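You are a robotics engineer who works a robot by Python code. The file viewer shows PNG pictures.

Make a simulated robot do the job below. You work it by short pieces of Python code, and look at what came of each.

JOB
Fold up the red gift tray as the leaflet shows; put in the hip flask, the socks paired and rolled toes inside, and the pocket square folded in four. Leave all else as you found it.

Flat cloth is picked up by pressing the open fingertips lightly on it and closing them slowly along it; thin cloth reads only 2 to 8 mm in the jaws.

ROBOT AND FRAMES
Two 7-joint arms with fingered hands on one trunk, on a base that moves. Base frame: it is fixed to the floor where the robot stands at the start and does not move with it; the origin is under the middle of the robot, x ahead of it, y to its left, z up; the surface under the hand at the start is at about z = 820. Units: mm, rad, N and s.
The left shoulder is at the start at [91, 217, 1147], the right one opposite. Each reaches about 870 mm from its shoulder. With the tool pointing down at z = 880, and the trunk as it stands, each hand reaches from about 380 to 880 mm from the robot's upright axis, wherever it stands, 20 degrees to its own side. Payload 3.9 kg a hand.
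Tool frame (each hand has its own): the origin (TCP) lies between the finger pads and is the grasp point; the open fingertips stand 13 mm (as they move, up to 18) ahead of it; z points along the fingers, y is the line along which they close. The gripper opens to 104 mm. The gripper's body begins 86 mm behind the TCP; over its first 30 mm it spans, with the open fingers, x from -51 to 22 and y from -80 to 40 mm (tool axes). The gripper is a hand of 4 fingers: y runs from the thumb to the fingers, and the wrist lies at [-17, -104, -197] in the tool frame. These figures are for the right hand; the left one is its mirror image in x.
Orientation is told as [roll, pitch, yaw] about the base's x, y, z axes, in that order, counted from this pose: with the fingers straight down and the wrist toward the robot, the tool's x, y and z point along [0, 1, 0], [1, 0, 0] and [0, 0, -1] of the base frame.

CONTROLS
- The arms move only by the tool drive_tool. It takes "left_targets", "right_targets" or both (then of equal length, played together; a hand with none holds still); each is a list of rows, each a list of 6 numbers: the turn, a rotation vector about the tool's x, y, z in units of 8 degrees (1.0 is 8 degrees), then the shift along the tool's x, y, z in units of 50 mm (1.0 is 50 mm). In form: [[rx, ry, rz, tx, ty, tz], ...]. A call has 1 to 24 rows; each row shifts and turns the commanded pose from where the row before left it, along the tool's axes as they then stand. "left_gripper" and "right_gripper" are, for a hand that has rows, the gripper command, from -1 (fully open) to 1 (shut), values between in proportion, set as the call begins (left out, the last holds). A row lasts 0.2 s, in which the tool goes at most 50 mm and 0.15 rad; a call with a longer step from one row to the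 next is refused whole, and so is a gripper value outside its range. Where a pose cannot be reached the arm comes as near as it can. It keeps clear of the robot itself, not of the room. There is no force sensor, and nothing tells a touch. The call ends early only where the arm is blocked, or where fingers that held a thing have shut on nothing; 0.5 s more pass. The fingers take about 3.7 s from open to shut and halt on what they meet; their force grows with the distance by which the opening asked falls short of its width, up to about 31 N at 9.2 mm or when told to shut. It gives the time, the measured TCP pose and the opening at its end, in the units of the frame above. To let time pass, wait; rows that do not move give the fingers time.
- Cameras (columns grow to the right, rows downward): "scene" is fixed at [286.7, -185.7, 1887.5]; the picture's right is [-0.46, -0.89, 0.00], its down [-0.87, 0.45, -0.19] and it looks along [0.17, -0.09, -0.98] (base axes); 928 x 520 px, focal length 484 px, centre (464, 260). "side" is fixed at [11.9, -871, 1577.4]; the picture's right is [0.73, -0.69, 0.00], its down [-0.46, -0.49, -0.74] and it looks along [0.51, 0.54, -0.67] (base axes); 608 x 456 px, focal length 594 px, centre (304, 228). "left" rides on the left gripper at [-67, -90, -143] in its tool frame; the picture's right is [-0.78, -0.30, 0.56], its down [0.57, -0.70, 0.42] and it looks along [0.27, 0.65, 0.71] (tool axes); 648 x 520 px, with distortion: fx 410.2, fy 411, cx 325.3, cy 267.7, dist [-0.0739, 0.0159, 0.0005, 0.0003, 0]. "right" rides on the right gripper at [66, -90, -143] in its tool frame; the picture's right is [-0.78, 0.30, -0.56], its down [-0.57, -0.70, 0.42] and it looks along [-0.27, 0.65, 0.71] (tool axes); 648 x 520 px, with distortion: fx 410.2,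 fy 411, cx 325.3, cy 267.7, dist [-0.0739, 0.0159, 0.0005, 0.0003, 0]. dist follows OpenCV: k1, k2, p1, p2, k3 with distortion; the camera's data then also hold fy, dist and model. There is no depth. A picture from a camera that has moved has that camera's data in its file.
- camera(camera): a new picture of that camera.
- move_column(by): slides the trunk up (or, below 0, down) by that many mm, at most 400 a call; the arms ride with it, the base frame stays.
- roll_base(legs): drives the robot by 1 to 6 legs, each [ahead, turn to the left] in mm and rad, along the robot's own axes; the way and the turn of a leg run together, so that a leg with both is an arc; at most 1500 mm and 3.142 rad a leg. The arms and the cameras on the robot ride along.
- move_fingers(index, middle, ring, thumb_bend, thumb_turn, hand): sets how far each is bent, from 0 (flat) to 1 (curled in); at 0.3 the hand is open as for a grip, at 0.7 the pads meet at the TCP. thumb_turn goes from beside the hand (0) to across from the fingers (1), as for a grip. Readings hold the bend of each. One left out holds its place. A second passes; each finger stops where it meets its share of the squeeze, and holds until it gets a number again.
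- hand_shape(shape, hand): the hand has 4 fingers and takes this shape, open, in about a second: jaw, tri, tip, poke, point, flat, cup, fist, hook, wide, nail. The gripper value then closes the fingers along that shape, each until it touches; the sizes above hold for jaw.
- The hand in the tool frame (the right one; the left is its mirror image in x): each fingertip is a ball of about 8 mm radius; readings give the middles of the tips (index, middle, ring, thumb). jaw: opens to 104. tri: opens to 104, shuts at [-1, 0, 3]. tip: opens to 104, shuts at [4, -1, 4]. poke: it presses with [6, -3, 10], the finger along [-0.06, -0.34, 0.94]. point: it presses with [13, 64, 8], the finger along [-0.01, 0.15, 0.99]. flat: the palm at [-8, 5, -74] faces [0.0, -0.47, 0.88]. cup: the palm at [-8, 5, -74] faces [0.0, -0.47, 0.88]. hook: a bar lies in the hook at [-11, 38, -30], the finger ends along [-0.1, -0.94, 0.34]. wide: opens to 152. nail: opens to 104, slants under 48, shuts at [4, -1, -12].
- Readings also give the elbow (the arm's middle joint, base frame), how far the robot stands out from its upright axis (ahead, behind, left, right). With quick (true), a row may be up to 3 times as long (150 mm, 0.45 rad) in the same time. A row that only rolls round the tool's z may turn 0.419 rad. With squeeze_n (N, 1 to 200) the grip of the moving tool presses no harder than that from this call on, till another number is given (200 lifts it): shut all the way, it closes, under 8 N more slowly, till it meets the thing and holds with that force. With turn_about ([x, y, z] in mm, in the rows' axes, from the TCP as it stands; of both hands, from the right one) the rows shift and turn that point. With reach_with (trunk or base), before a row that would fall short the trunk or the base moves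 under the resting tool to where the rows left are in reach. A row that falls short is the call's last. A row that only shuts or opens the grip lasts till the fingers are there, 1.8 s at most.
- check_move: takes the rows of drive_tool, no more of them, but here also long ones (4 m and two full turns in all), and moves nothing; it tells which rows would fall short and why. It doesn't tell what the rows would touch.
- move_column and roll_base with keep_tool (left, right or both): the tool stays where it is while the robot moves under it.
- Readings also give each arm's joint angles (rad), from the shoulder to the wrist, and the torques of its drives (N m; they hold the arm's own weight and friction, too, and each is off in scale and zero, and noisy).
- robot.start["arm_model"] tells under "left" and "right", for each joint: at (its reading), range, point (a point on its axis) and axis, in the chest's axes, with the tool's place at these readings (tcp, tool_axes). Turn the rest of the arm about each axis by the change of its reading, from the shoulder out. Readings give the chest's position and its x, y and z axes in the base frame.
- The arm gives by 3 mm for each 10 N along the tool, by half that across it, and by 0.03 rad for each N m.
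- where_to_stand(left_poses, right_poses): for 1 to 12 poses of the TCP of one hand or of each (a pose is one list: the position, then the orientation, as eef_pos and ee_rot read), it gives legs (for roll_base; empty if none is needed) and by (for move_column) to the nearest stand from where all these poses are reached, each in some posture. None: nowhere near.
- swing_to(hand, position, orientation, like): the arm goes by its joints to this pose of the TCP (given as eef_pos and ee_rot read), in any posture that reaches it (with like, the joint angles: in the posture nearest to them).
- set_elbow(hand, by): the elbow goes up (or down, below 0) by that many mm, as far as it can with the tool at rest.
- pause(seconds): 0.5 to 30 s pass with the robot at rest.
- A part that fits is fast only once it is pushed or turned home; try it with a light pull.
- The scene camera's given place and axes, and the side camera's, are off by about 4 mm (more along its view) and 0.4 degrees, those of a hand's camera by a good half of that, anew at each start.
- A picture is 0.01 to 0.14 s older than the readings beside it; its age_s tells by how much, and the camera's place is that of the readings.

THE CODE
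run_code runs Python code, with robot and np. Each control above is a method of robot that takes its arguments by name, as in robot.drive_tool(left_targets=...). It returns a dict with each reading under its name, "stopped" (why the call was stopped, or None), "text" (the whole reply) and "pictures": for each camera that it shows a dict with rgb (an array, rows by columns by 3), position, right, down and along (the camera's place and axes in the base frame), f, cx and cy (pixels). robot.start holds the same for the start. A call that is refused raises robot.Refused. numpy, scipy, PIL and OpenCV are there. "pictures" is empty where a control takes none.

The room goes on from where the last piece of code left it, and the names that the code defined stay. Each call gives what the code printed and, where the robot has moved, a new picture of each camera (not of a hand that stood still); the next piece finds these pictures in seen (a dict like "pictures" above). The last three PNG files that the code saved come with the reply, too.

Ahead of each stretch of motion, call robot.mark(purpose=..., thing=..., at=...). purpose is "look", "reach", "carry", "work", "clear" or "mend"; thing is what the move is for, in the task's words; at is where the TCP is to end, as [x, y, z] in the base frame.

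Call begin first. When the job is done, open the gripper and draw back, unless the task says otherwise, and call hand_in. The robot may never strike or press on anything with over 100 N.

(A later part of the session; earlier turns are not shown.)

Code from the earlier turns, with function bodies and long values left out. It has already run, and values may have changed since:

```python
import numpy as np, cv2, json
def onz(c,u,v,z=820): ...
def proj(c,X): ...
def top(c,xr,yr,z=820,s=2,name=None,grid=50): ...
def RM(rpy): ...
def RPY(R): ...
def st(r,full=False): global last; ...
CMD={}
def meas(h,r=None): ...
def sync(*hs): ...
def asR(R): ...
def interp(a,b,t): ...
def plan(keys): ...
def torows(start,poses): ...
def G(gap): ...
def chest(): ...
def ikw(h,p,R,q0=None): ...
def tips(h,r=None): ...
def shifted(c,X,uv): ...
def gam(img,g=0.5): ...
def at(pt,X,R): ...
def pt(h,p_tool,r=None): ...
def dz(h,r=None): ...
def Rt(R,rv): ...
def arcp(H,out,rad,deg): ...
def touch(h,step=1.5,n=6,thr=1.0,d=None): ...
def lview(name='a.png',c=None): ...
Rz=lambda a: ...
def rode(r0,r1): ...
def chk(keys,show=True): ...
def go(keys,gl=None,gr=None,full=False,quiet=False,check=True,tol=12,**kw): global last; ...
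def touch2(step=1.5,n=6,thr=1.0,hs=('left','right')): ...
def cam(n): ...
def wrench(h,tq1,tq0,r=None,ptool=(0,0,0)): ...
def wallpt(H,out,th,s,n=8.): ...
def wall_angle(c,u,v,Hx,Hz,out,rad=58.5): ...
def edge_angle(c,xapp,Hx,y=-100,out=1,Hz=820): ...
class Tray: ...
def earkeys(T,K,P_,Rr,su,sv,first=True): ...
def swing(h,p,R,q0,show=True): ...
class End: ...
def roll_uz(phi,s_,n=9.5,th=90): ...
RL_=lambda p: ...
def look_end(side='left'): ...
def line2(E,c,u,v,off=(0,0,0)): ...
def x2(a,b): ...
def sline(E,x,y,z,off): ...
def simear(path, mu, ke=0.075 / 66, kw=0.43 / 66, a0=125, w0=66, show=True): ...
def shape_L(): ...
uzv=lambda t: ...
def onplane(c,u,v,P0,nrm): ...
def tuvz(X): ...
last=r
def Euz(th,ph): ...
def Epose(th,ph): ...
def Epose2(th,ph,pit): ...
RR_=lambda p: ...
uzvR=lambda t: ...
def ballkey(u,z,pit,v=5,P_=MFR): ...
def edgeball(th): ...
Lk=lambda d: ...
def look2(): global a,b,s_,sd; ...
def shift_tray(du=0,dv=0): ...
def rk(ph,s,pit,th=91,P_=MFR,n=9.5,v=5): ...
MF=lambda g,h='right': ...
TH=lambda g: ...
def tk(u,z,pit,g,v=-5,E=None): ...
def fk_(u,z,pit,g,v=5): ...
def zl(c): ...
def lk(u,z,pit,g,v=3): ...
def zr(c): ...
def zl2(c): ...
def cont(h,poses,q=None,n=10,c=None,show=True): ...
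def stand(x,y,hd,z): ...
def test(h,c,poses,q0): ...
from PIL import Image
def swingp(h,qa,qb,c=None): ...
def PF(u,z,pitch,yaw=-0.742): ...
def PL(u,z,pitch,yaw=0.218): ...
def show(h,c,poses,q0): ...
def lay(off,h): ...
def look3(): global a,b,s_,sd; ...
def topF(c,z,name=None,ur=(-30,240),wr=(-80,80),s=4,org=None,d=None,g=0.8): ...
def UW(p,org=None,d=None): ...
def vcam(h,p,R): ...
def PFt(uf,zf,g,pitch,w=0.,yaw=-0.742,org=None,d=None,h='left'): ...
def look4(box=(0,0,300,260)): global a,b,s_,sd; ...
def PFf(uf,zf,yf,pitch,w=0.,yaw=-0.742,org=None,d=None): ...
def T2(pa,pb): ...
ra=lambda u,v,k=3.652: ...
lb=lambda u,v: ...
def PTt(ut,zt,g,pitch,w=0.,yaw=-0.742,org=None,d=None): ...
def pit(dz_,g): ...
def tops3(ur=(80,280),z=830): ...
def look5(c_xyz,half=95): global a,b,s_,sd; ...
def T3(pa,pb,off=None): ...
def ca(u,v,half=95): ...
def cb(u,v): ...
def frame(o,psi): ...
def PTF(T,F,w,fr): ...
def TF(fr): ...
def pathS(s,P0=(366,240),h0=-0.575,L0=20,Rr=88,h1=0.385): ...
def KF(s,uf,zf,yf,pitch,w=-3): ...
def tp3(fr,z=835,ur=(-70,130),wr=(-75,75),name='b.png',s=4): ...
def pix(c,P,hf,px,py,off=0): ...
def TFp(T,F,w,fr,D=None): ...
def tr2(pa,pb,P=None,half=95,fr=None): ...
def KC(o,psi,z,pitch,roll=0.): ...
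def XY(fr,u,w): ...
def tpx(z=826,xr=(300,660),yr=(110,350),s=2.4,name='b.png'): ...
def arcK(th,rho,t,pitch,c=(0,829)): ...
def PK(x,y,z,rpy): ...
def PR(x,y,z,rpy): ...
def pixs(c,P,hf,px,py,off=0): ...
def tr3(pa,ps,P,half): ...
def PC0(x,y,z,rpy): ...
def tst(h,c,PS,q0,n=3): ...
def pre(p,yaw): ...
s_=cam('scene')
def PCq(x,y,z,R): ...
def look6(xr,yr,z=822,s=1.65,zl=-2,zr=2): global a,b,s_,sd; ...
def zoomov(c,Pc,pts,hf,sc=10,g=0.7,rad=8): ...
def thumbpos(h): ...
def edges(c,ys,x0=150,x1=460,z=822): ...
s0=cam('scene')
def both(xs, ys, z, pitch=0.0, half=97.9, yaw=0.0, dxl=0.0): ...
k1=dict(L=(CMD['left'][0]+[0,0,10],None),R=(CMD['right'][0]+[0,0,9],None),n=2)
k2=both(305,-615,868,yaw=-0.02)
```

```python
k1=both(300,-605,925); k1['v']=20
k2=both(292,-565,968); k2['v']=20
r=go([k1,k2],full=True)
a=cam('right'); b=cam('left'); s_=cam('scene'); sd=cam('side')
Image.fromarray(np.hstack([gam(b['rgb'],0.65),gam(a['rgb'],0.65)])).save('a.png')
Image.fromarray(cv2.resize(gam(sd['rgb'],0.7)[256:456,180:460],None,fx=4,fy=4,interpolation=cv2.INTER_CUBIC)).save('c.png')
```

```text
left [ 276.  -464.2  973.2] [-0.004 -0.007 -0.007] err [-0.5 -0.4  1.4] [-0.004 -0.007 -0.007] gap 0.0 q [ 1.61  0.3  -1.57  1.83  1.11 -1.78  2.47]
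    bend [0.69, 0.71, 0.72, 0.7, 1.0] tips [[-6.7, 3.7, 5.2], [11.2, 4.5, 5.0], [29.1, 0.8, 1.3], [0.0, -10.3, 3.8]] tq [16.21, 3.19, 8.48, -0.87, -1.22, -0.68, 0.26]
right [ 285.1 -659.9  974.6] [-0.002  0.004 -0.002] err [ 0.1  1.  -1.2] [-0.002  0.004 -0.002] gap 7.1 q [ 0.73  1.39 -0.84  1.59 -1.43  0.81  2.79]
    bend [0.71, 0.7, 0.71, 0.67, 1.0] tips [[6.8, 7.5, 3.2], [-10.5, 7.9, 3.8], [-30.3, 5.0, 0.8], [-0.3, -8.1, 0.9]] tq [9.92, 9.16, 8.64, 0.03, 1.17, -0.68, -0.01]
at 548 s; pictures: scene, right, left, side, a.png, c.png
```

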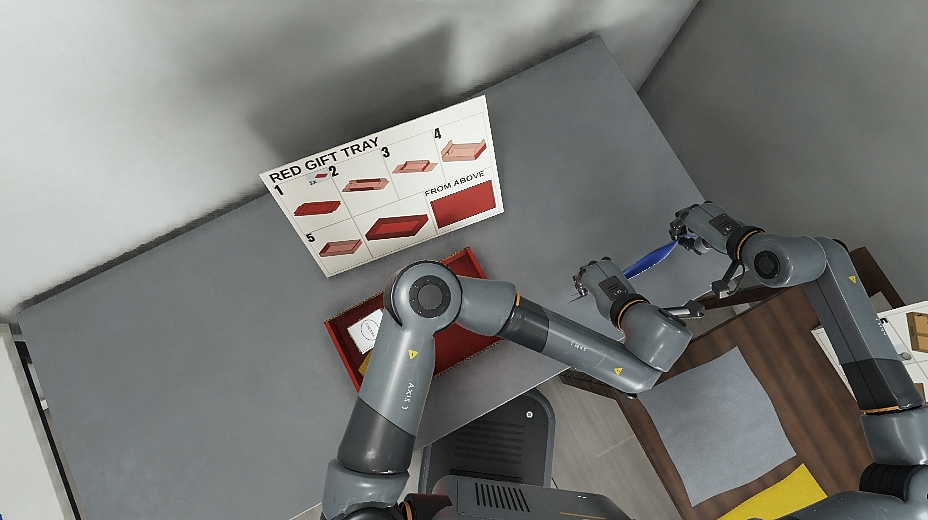

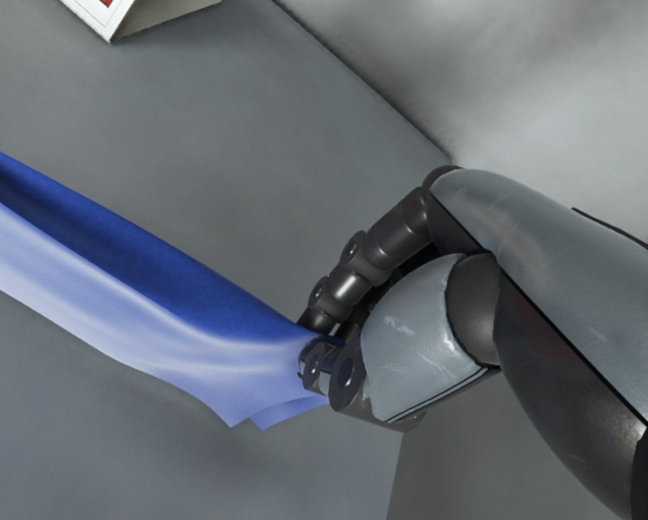

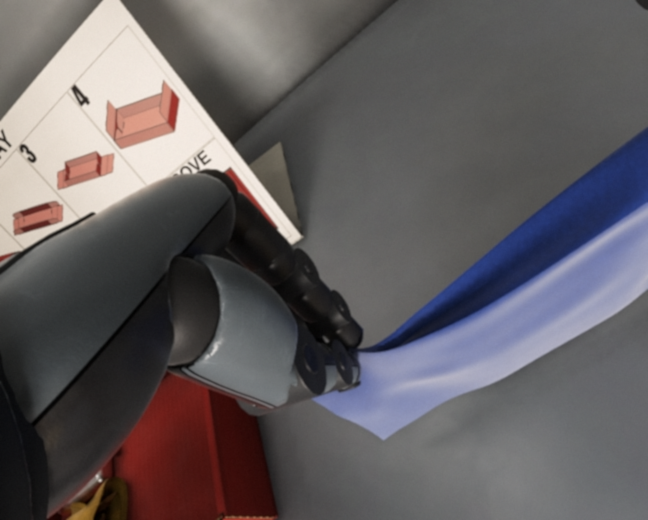

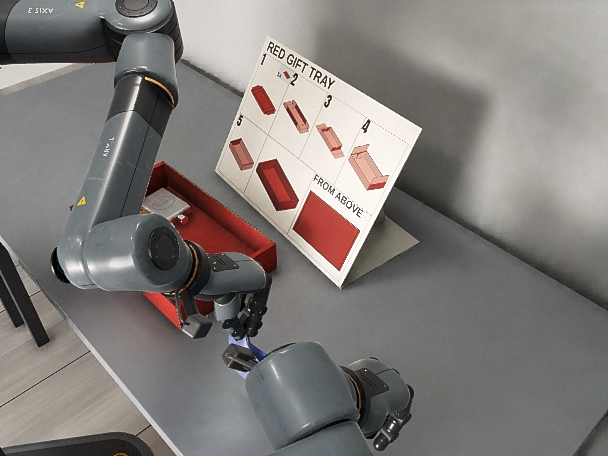

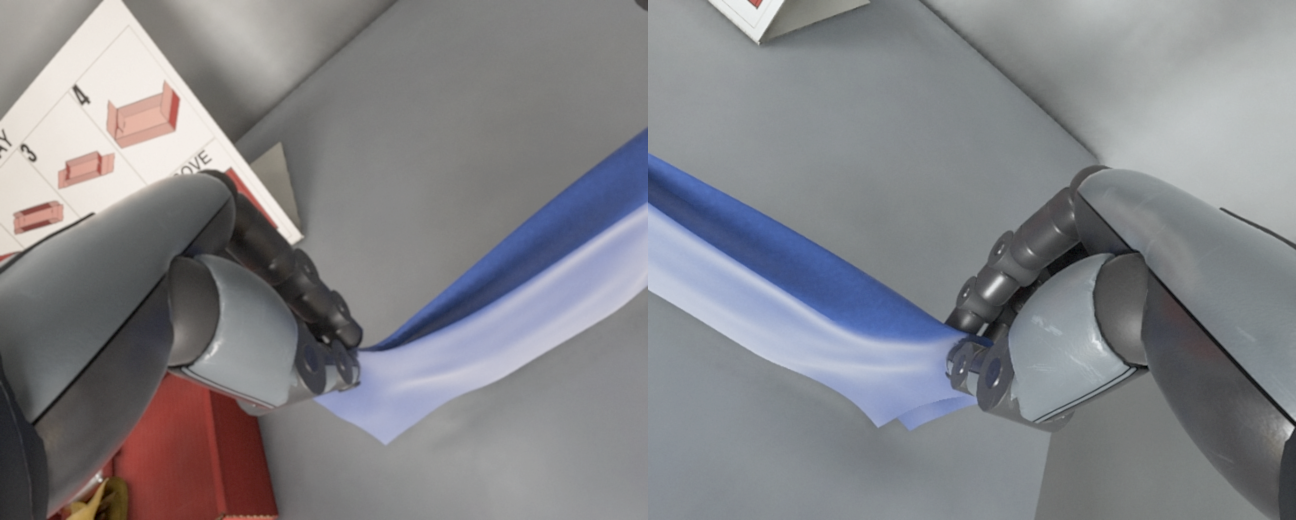

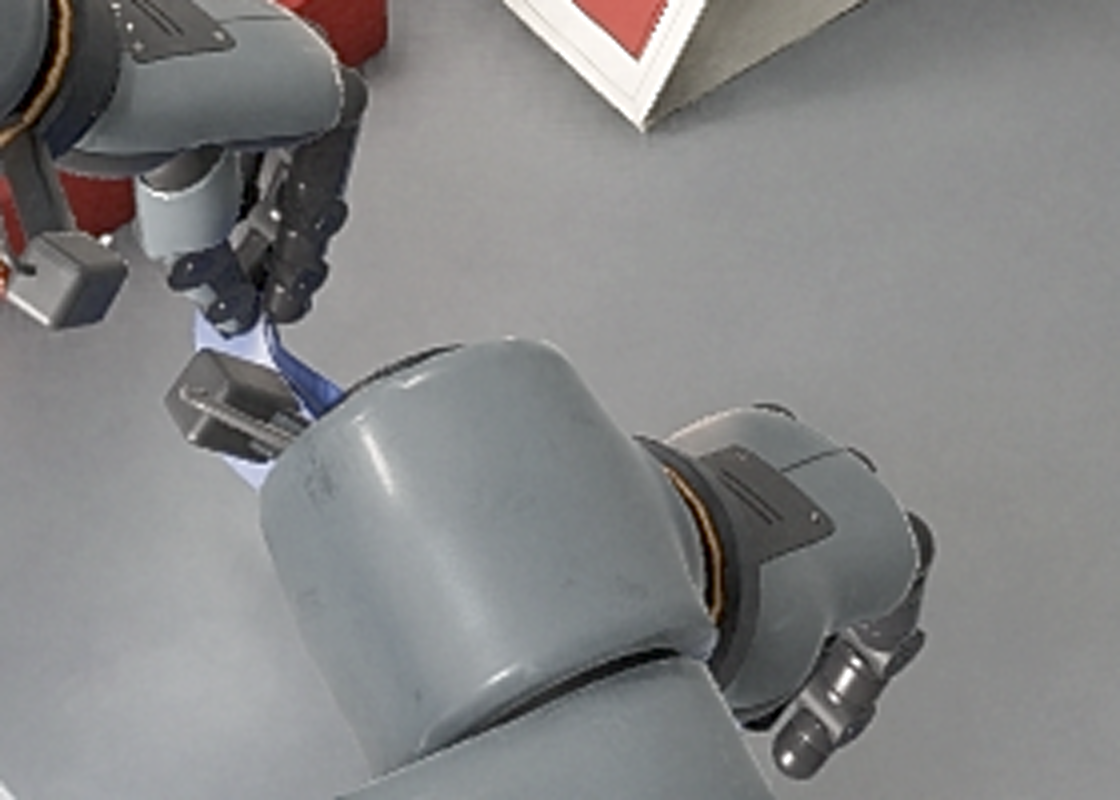

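```python
def ray(c,u,v):
    P0=onz(c,u,v,800.); o=np.array(c['position'],float); d=np.array(P0,float)-o; return o,d/np.linalg.norm(d)
def onx(c,u,v,x):
    o,d=ray(c,u,v); return o+d*(x-o[0])/d[0]
for nm,c,uv,x in (('R near',a,(231,428),284),('R far',a,(263,430),284),('L near',b,(386,444),275.5),('L mid',b,(648,290),275.5),('R mid',a,(0,291),284)):
    print(nm,[onx(c,*uv,x+d).round(0) for d in (-10,-5,0,5,10)])
def sideview(c,x,yr,zr,s=3):
    ys=np.arange(yr[0],yr[1],-1/s); zs=np.arange(zr[0],zr[1],-1/s); Y,Z=np.meshgrid(ys,zs)
    P=np.stack([np.full_like(Y,x),Y,Z],-1).reshape(-1,3)
    d=P-np.array(c['position']); X=d@np.array(c['right']); Yc=d@np.array(c['down']); Zc=d@np.array(c['along'])
    xn,yn=X/Zc,Yc/Zc
    if 'dist' in c and c['dist'] is not None:
        k1,k2=c['dist'][:2]; r2=xn**2+yn**2; f=1+k1*r2+k2*r2**2; xn,yn=xn*f,yn*f
    u=c['f']*xn+c['cx']; v=c.get('fy',c['f'])*yn+c['cy']
    im=cv2.remap(c['rgb'],u.reshape(Y.shape).astype(np.float32),v.reshape(Y.shape).astype(np.float32),cv2.INTER_CUBIC)
    im=np.ascontiguousarray(gam(im,0.7))
    for y in range(int(yr[1]//25+1)*25,int(yr[0]),25):
        for z in range(int(zr[1]//25+1)*25,int(zr[0]),25):
            cv2.drawMarker(im,(int((yr[0]-y)*s),int((zr[0]-z)*s)),(0,255,255),cv2.MARKER_CROSS,6,1)
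        cv2.putText(im,str(y),(int((yr[0]-y)*s)-15,12),0,0.4,(0,255,255),1)
    for z in range(int(zr[1]//25+1)*25,int(zr[0]),25): cv2.putText(im,str(z),(2,int((zr[0]-z)*s)),0,0.4,(0,255,255),1)
    return im
Image.fromarray(np.hstack([sideview(b,275.5,(-420,-710),(1000,820)),sideview(a,284,(-420,-710),(1000,820))])).save('b.png')
Image.fromarray(gam(top(s_,(220,380),(-720,-420),z=965,s=4),0.7)).save('c.png')
```

```text
Traceback (most recent call last):
  File "code241", line 2, in ray
    P0=onz(c,u,v,800.); o=np.array(c['position'],float); d=np.array(P0,float)-o; return o,d/np.linalg.norm(d)
  File "code2", line 10, in onz
    o,d=ray(c,u,v); return o+d*(z-o[2])/d[2]
        ~~~^^^^^^^
  File "code241", line 2, in ray
    P0=onz(c,u,v,800.); o=np.array(c['position'],float); d=np.array(P0,float)-o; return o,d/np.linalg.norm(d)
  File "code2", line 10, in onz
    o,d=ray(c,u,v); return o+d*(z-o[2])/d[2]
        ~~~^^^^^^^
RecursionError: maximum recursion depth exceeded
at 548 s; pictures: none, as the robot has not moved
```

```python
print([k for k in a.keys()])
def ray(c,u,v):
    xn=(u-c['cx'])/c['f']; yn=(v-c['cy'])/c.get('fy',c['f'])
    if c.get('dist') is not None:
        K=np.array([[c['f'],0,c['cx']],[0,c.get('fy',c['f']),c['cy']],[0,0,1.]])
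        xn,yn=cv2.undistortPoints(np.array([[[u,v]]],float),K,np.array(c['dist'],float))[0,0]
    d=np.array(c['along'])+xn*np.array(c['right'])+yn*np.array(c['down'])
    return np.array(c['position'],float),d/np.linalg.norm(d)
print(proj(a,onz(a,100,100,820)))
def onx(c,u,v,x):
    o,d=ray(c,u,v); return o+d*(x-o[0])/d[0]
for nm,c,uv,x in (('R near',a,(231,428),284),('R far',a,(263,430),284),('L near',b,(386,444),275.5),('L mid',b,(648,290),275.5),('R mid',a,(0,291),284)):
    print(nm,[onx(c,*uv,x+d).round(0) for d in (-10,-5,0,5,10)])
def sideview(c,x,yr,zr,s=3):
    ys=np.arange(yr[0],yr[1],-1/s); zs=np.arange(zr[0],zr[1],-1/s); Y,Z=np.meshgrid(ys,zs)
    P=np.stack([np.full_like(Y,x),Y,Z],-1).reshape(-1,3)
    d=P-np.array(c['position']); X=d@np.array(c['right']); Yc=d@np.array(c['down']); Zc=d@np.array(c['along'])
    xn,yn=X/Zc,Yc/Zc
    if c.get('dist') is not None:
        k1,k2=c['dist'][:2]; r2=xn**2+yn**2; f=1+k1*r2+k2*r2**2; xn,yn=xn*f,yn*f
    u=c['f']*xn+c['cx']; v=c.get('fy',c['f'])*yn+c['cy']
    im=cv2.remap(c['rgb'],u.reshape(Y.shape).astype(np.float32),v.reshape(Y.shape).astype(np.float32),cv2.INTER_CUBIC)
    im=np.ascontiguousarray(gam(im,0.7))
    for y in range(int(yr[1]//25+1)*25,int(yr[0]),25):
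        for z in range(int(zr[1]//25+1)*25,int(zr[0]),25):
            cv2.drawMarker(im,(int((yr[0]-y)*s),int((zr[0]-z)*s)),(0,255,255),cv2.MARKER_CROSS,6,1)
        cv2.putText(im,str(y),(int((yr[0]-y)*s)-15,12),0,0.4,(0,255,255),1)
    for z in range(int(zr[1]//25+1)*25,int(zr[0]),25): cv2.putText(im,str(z),(2,int((zr[0]-z)*s)),0,0.4,(0,255,255),1)
    return im
Image.fromarray(np.hstack([sideview(b,275.5,(-420,-710),(1000,820)),sideview(a,284,(-420,-710),(1000,820))])).save('b.png')
Image.fromarray(gam(top(s_,(220,380),(-720,-420),z=965,s=4),0.7)).save('c.png')
```

```text
['position', 'right', 'down', 'along', 'f', 'cx', 'cy', 'fy', 'dist', 'model', 'age_s', 'rgb']
[100.02111269 100.00337411]
R near [array([ 274., -676.,  852.]), array([ 279., -681.,  835.]), array([ 284., -686.,  818.]), array([ 289., -692.,  801.]), array([ 294., -697.,  784.])]
R far [array([ 274., -686.,  880.]), array([ 279., -692.,  865.]), array([ 284., -698.,  850.]), array([ 289., -704.,  834.]), array([ 294., -710.,  819.])]
L near [array([ 266., -427.,  857.]), array([ 270., -420.,  841.]), array([ 276., -414.,  825.]), array([ 280., -408.,  809.]), array([ 286., -401.,  793.])]
L mid [array([ 266., -606.,  856.]), array([ 270., -610.,  840.]), array([ 276., -615.,  824.]), array([ 280., -620.,  807.]), array([ 286., -624.,  791.])]
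R mid [array([ 274., -519.,  855.]), array([ 279., -514.,  838.]), array([ 284., -509.,  821.]), array([ 289., -504.,  804.]), array([ 294., -500.,  787.])]
at 548 s; pictures: b.png, c.png
```

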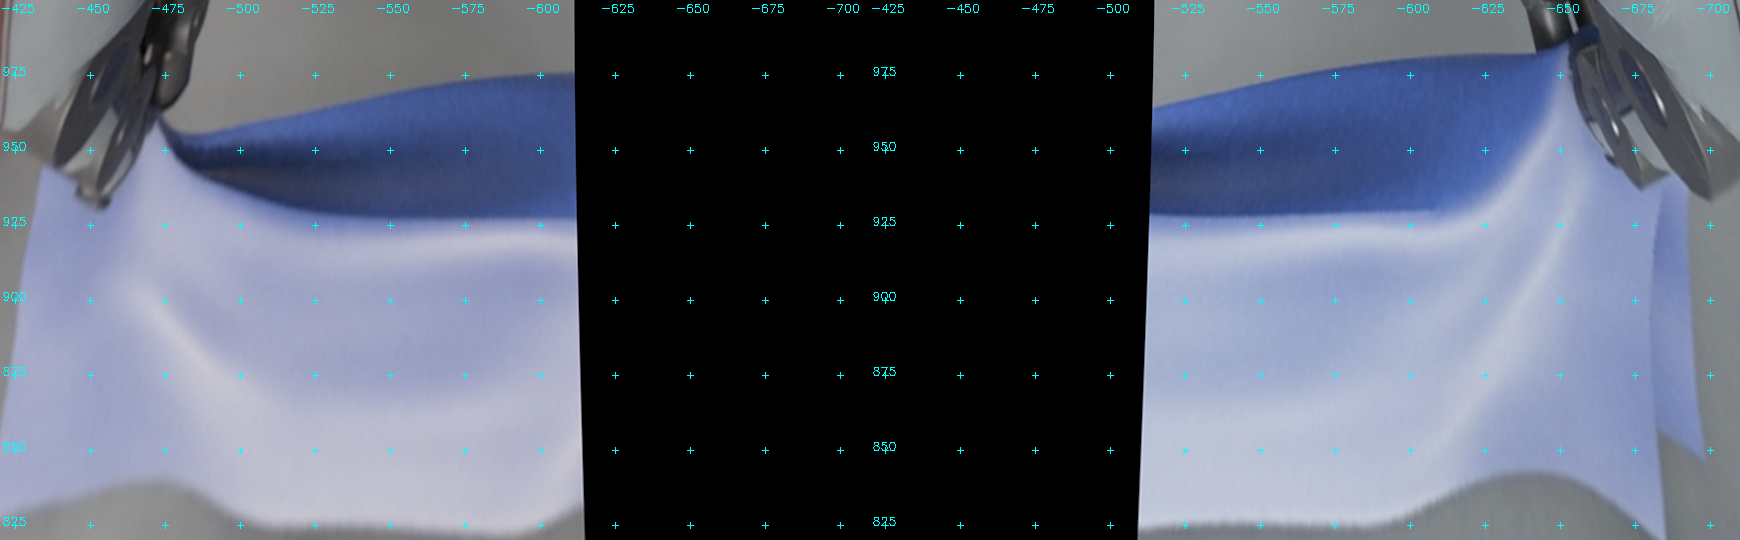

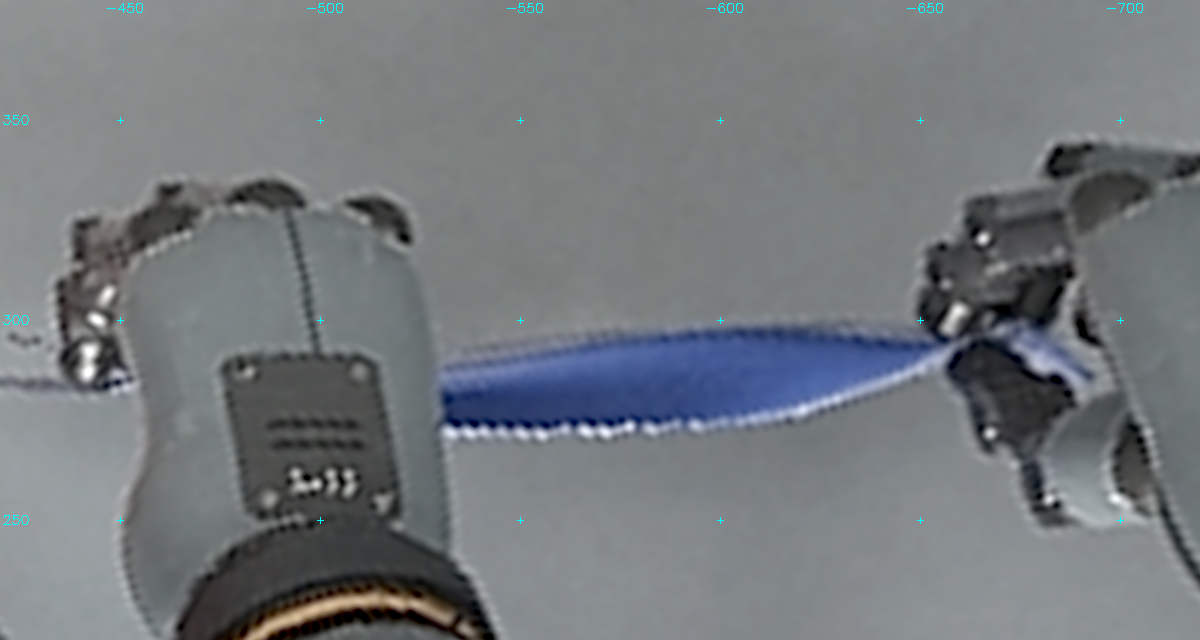

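```python
k2=both(285,-540,968,half=100.0); k2['v']=12
r=go([k2],full=True)
a=cam('right'); b=cam('left'); s_=cam('scene'); sd=cam('side')
Image.fromarray(np.hstack([gam(b['rgb'],0.65),gam(a['rgb'],0.65)])).save('a.png')
Image.fromarray(np.hstack([sideview(b,268.5,(-395,-685),(1000,820)),sideview(a,277,(-395,-685),(1000,820))])).save('b.png')
Image.fromarray(gam(top(s_,(220,380),(-700,-390),z=965,s=4),0.7)).save('c.png')
```

```text
left [ 269.  -437.1  973.3] [-0.001 -0.005 -0.007] err [-0.5 -0.4  1.5] [-0.001 -0.005 -0.007] gap 0.0 q [ 1.64  0.36 -1.59  1.96  1.15 -1.78  2.54]
    bend [0.69, 0.71, 0.72, 0.7, 1.0] tips [[-6.7, 3.7, 5.2], [11.2, 4.5, 5.0], [29.1, 0.8, 1.3], [0.0, -10.3, 3.8]] tq [15.93, 3.88, 8.19, -0.49, -1.05, -0.74, 0.28]
right [ 278.6 -638.   974.7] [ 0.002  0.005 -0.002] err [ 0.6  0.  -1.1] [ 0.002  0.005 -0.002] gap 6.9 q [ 0.72  1.44 -0.84  1.69 -1.46  0.8   2.87]
    bend [0.71, 0.7, 0.71, 0.67, 1.0] tips [[6.8, 7.5, 3.2], [-10.5, 7.9, 3.8], [-30.3, 5.0, 0.8], [0.1, -6.6, 1.5]] tq [9.5, 8.96, 8.32, -0.3, 0.9, -0.87, -0.01]
at 551 s; pictures: scene, right, left, side, a.png, b.png, c.png
```

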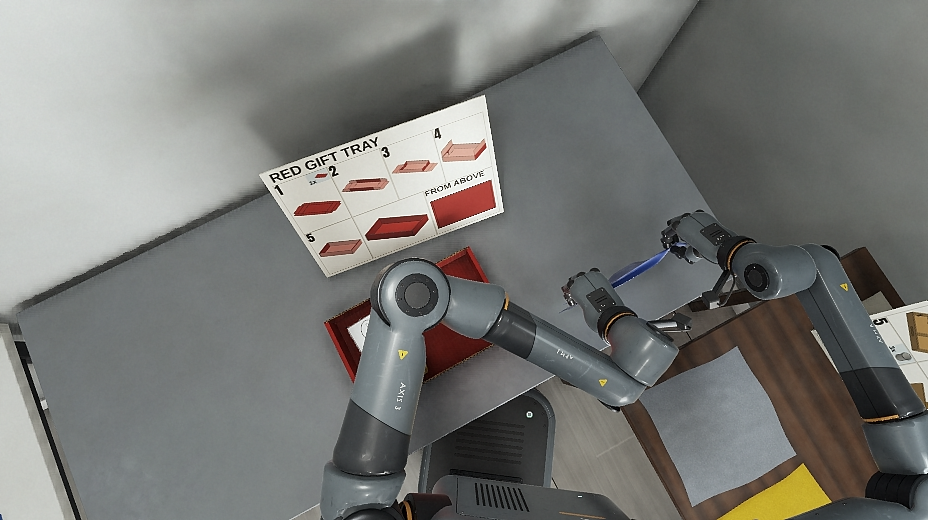

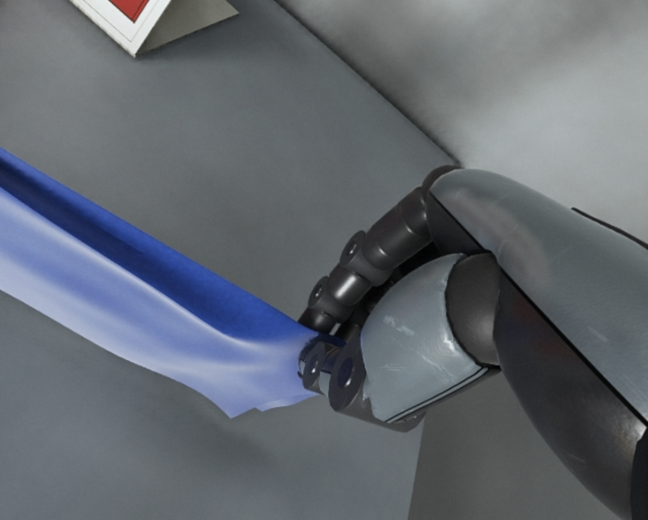

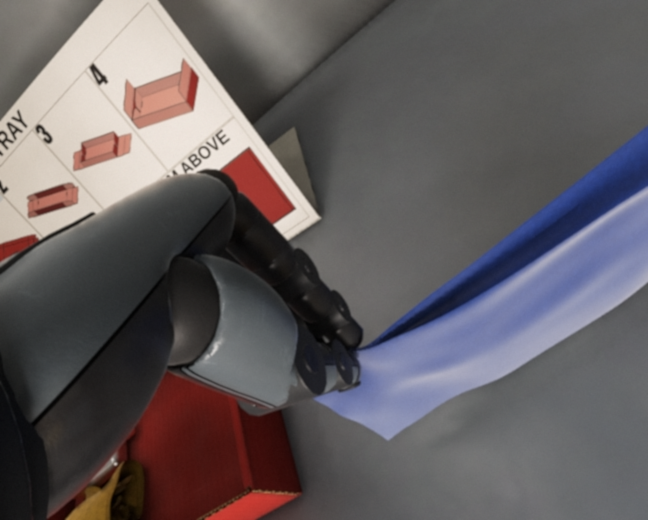

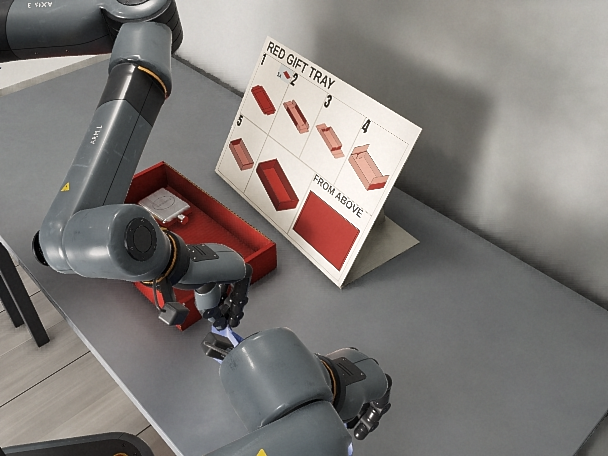

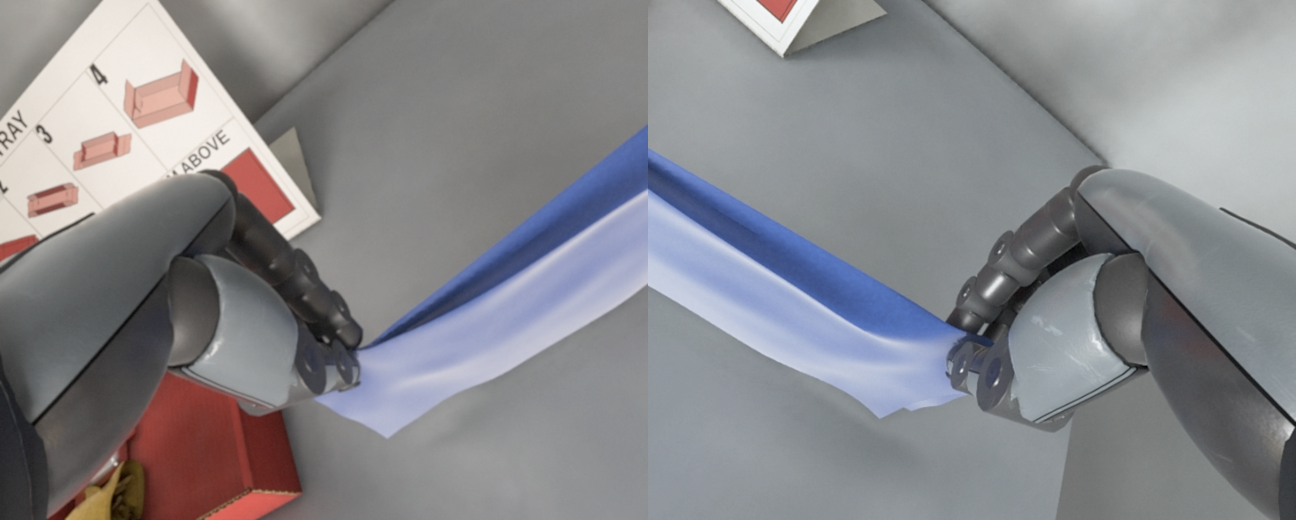

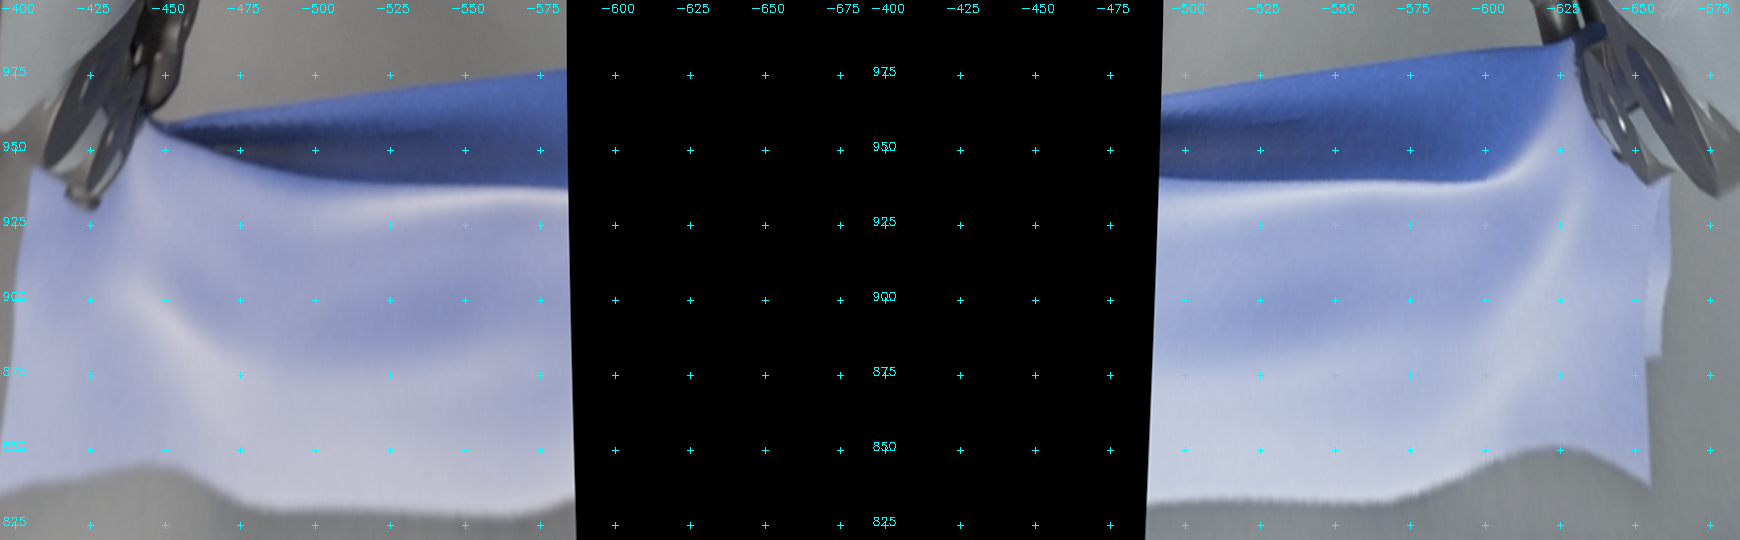

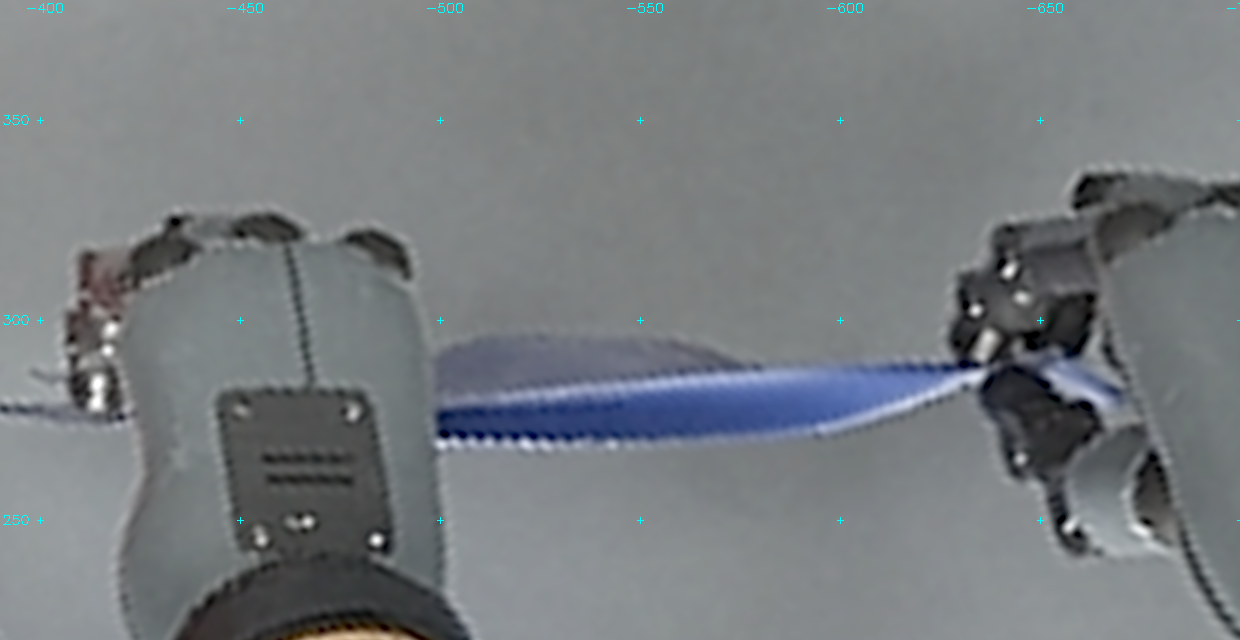

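```python
robot.mark(purpose='work',thing='pocket square',at=[float(x) for x in both(424,-535,842,0.35,half=99.5)['L'][0]])
ks=[both(303,-539,950,0.05,half=99.7),both(345,-538,912,0.18,half=99.5),both(390,-536,868,0.3,half=99.5),both(424,-535,842,0.35,half=99.5)]
for k in ks: k['v']=20
r=go(ks,full=True)
look6((240,480),(-700,-380),s=1.9)
```

```text
left [ 410.6 -433.5  847.7] [0.    0.339 0.002] err [ 0.9 -1.3  2.5] [ 0.    -0.011  0.002] gap 0.0 q [ 1.37  0.54 -1.65  1.6   1.13 -1.29  2.06]
    bend [0.69, 0.71, 0.72, 0.7, 1.0] tips [[-6.7, 3.7, 5.2], [11.2, 4.5, 5.0], [29.1, 0.8, 1.3], [1.1, -8.5, 4.0]] tq [18.72, 3.02, 8.18, -0.32, -1.1, -0.19, 0.24]
right [ 418.  -632.6  847. ] [-0.003  0.349 -0.006] err [-0.2 -0.1 -2.2] [-0.003 -0.001 -0.005] gap 6.9 q [ 1.11  0.61 -1.09  0.68 -1.69  1.07  2.74]
    bend [0.71, 0.7, 0.71, 0.67, 1.0] tips [[6.8, 7.5, 3.2], [-10.5, 7.9, 3.8], [-30.3, 5.0, 0.8], [0.1, -6.6, 1.5]] tq [14.66, 6.47, 5.11, 1.02, 0.95, -0.3, -0.02]
at 555 s; pictures: scene, right, left, side, b.png, a.png
```

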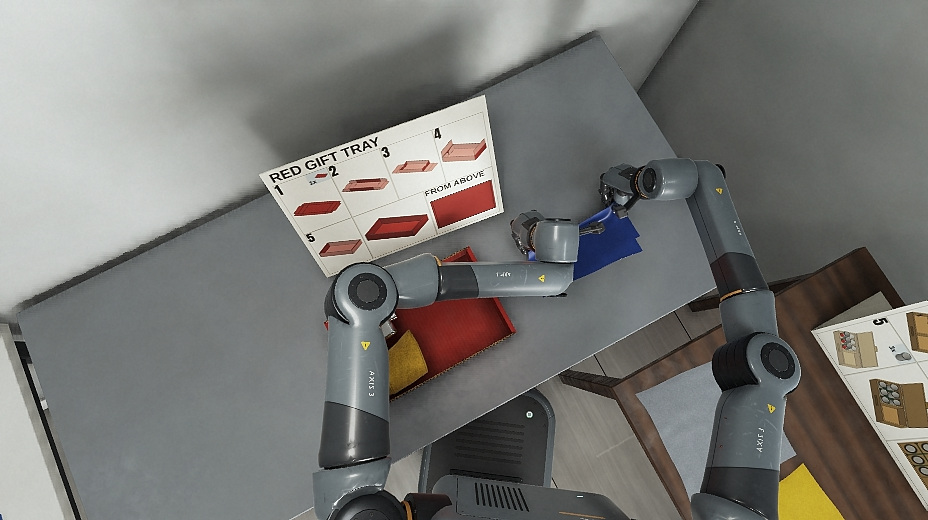

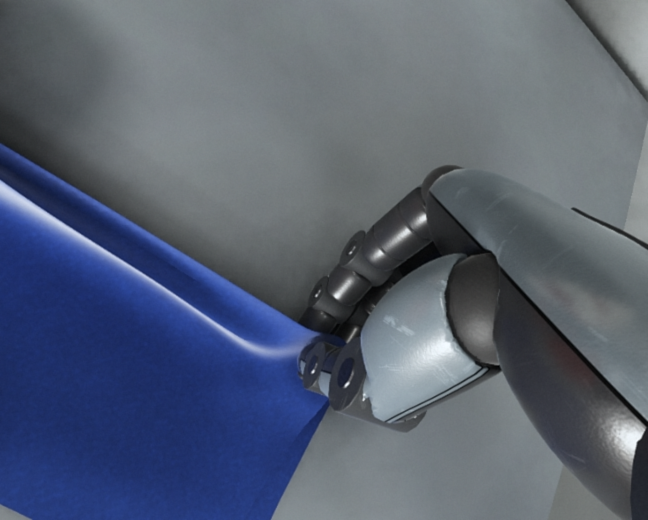

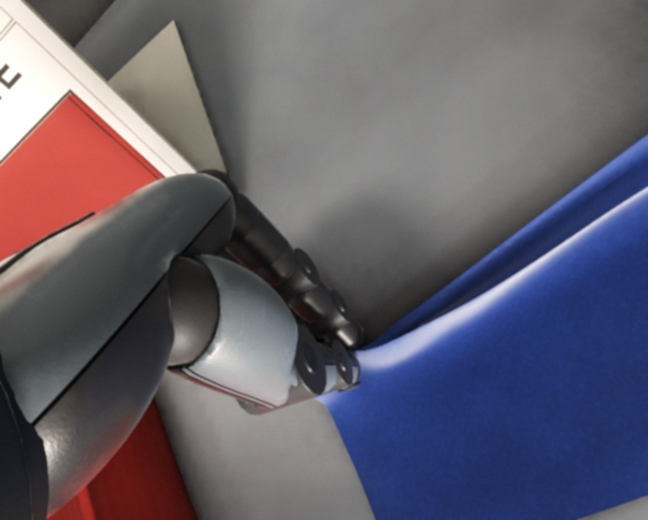

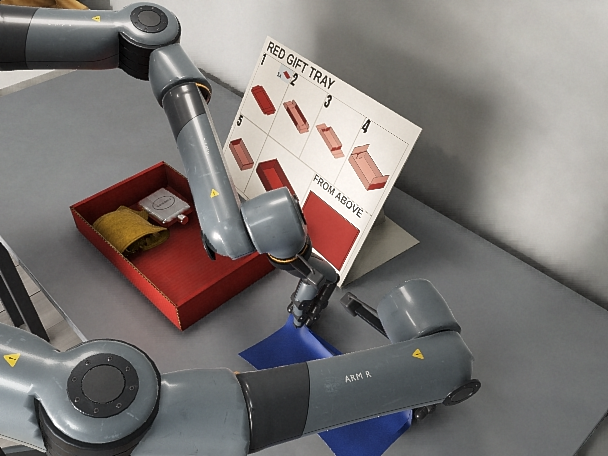

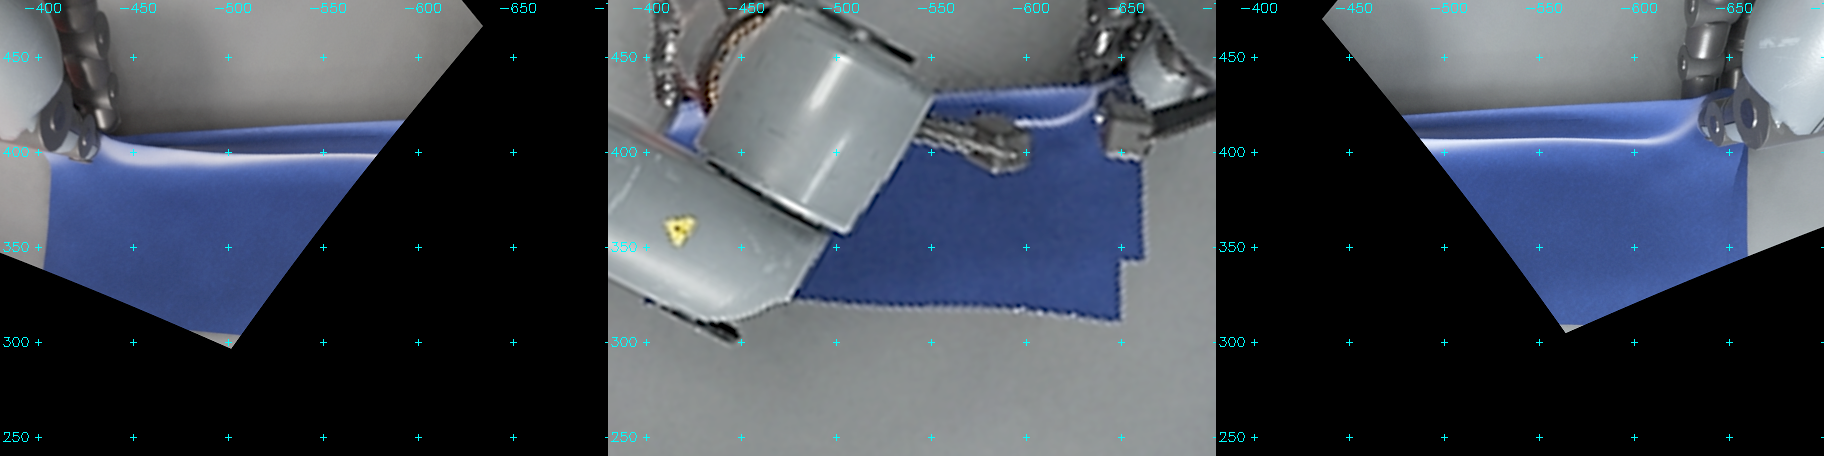

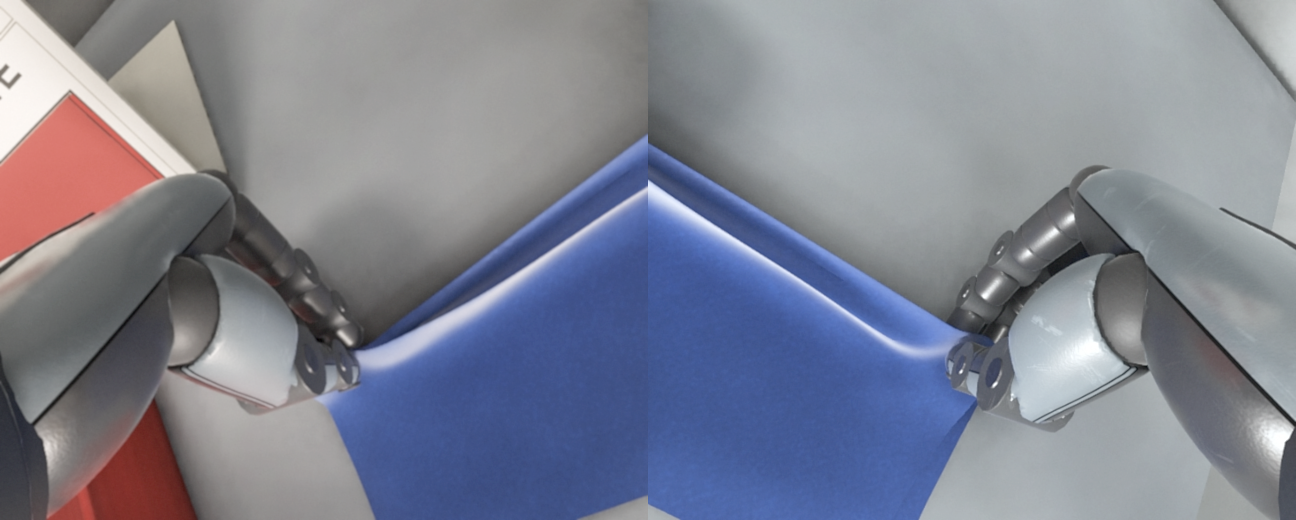

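```python
print('side: top-left corner',onz(sd,239,353,822).round(0))
Image.fromarray(gam(top(sd,(280,460),(-700,-370),z=822,s=4),0.7)).save('b.png')
Image.fromarray(cv2.resize(gam(sd['rgb'],0.6)[290:390,220:350],None,fx=9,fy=9,interpolation=cv2.INTER_CUBIC)).save('c.png')
Image.fromarray(np.hstack([cv2.resize(gam(b['rgb'],0.5)[300:520,250:470],None,fx=4,fy=4,interpolation=cv2.INTER_CUBIC),cv2.resize(gam(a['rgb'],0.5)[300:520,180:400],None,fx=4,fy=4,interpolation=cv2.INTER_CUBIC)])).save('a.png')
```

```text
side: top-left corner [ 315. -405.  822.]
at 555 s; pictures: b.png, c.png, a.png
```

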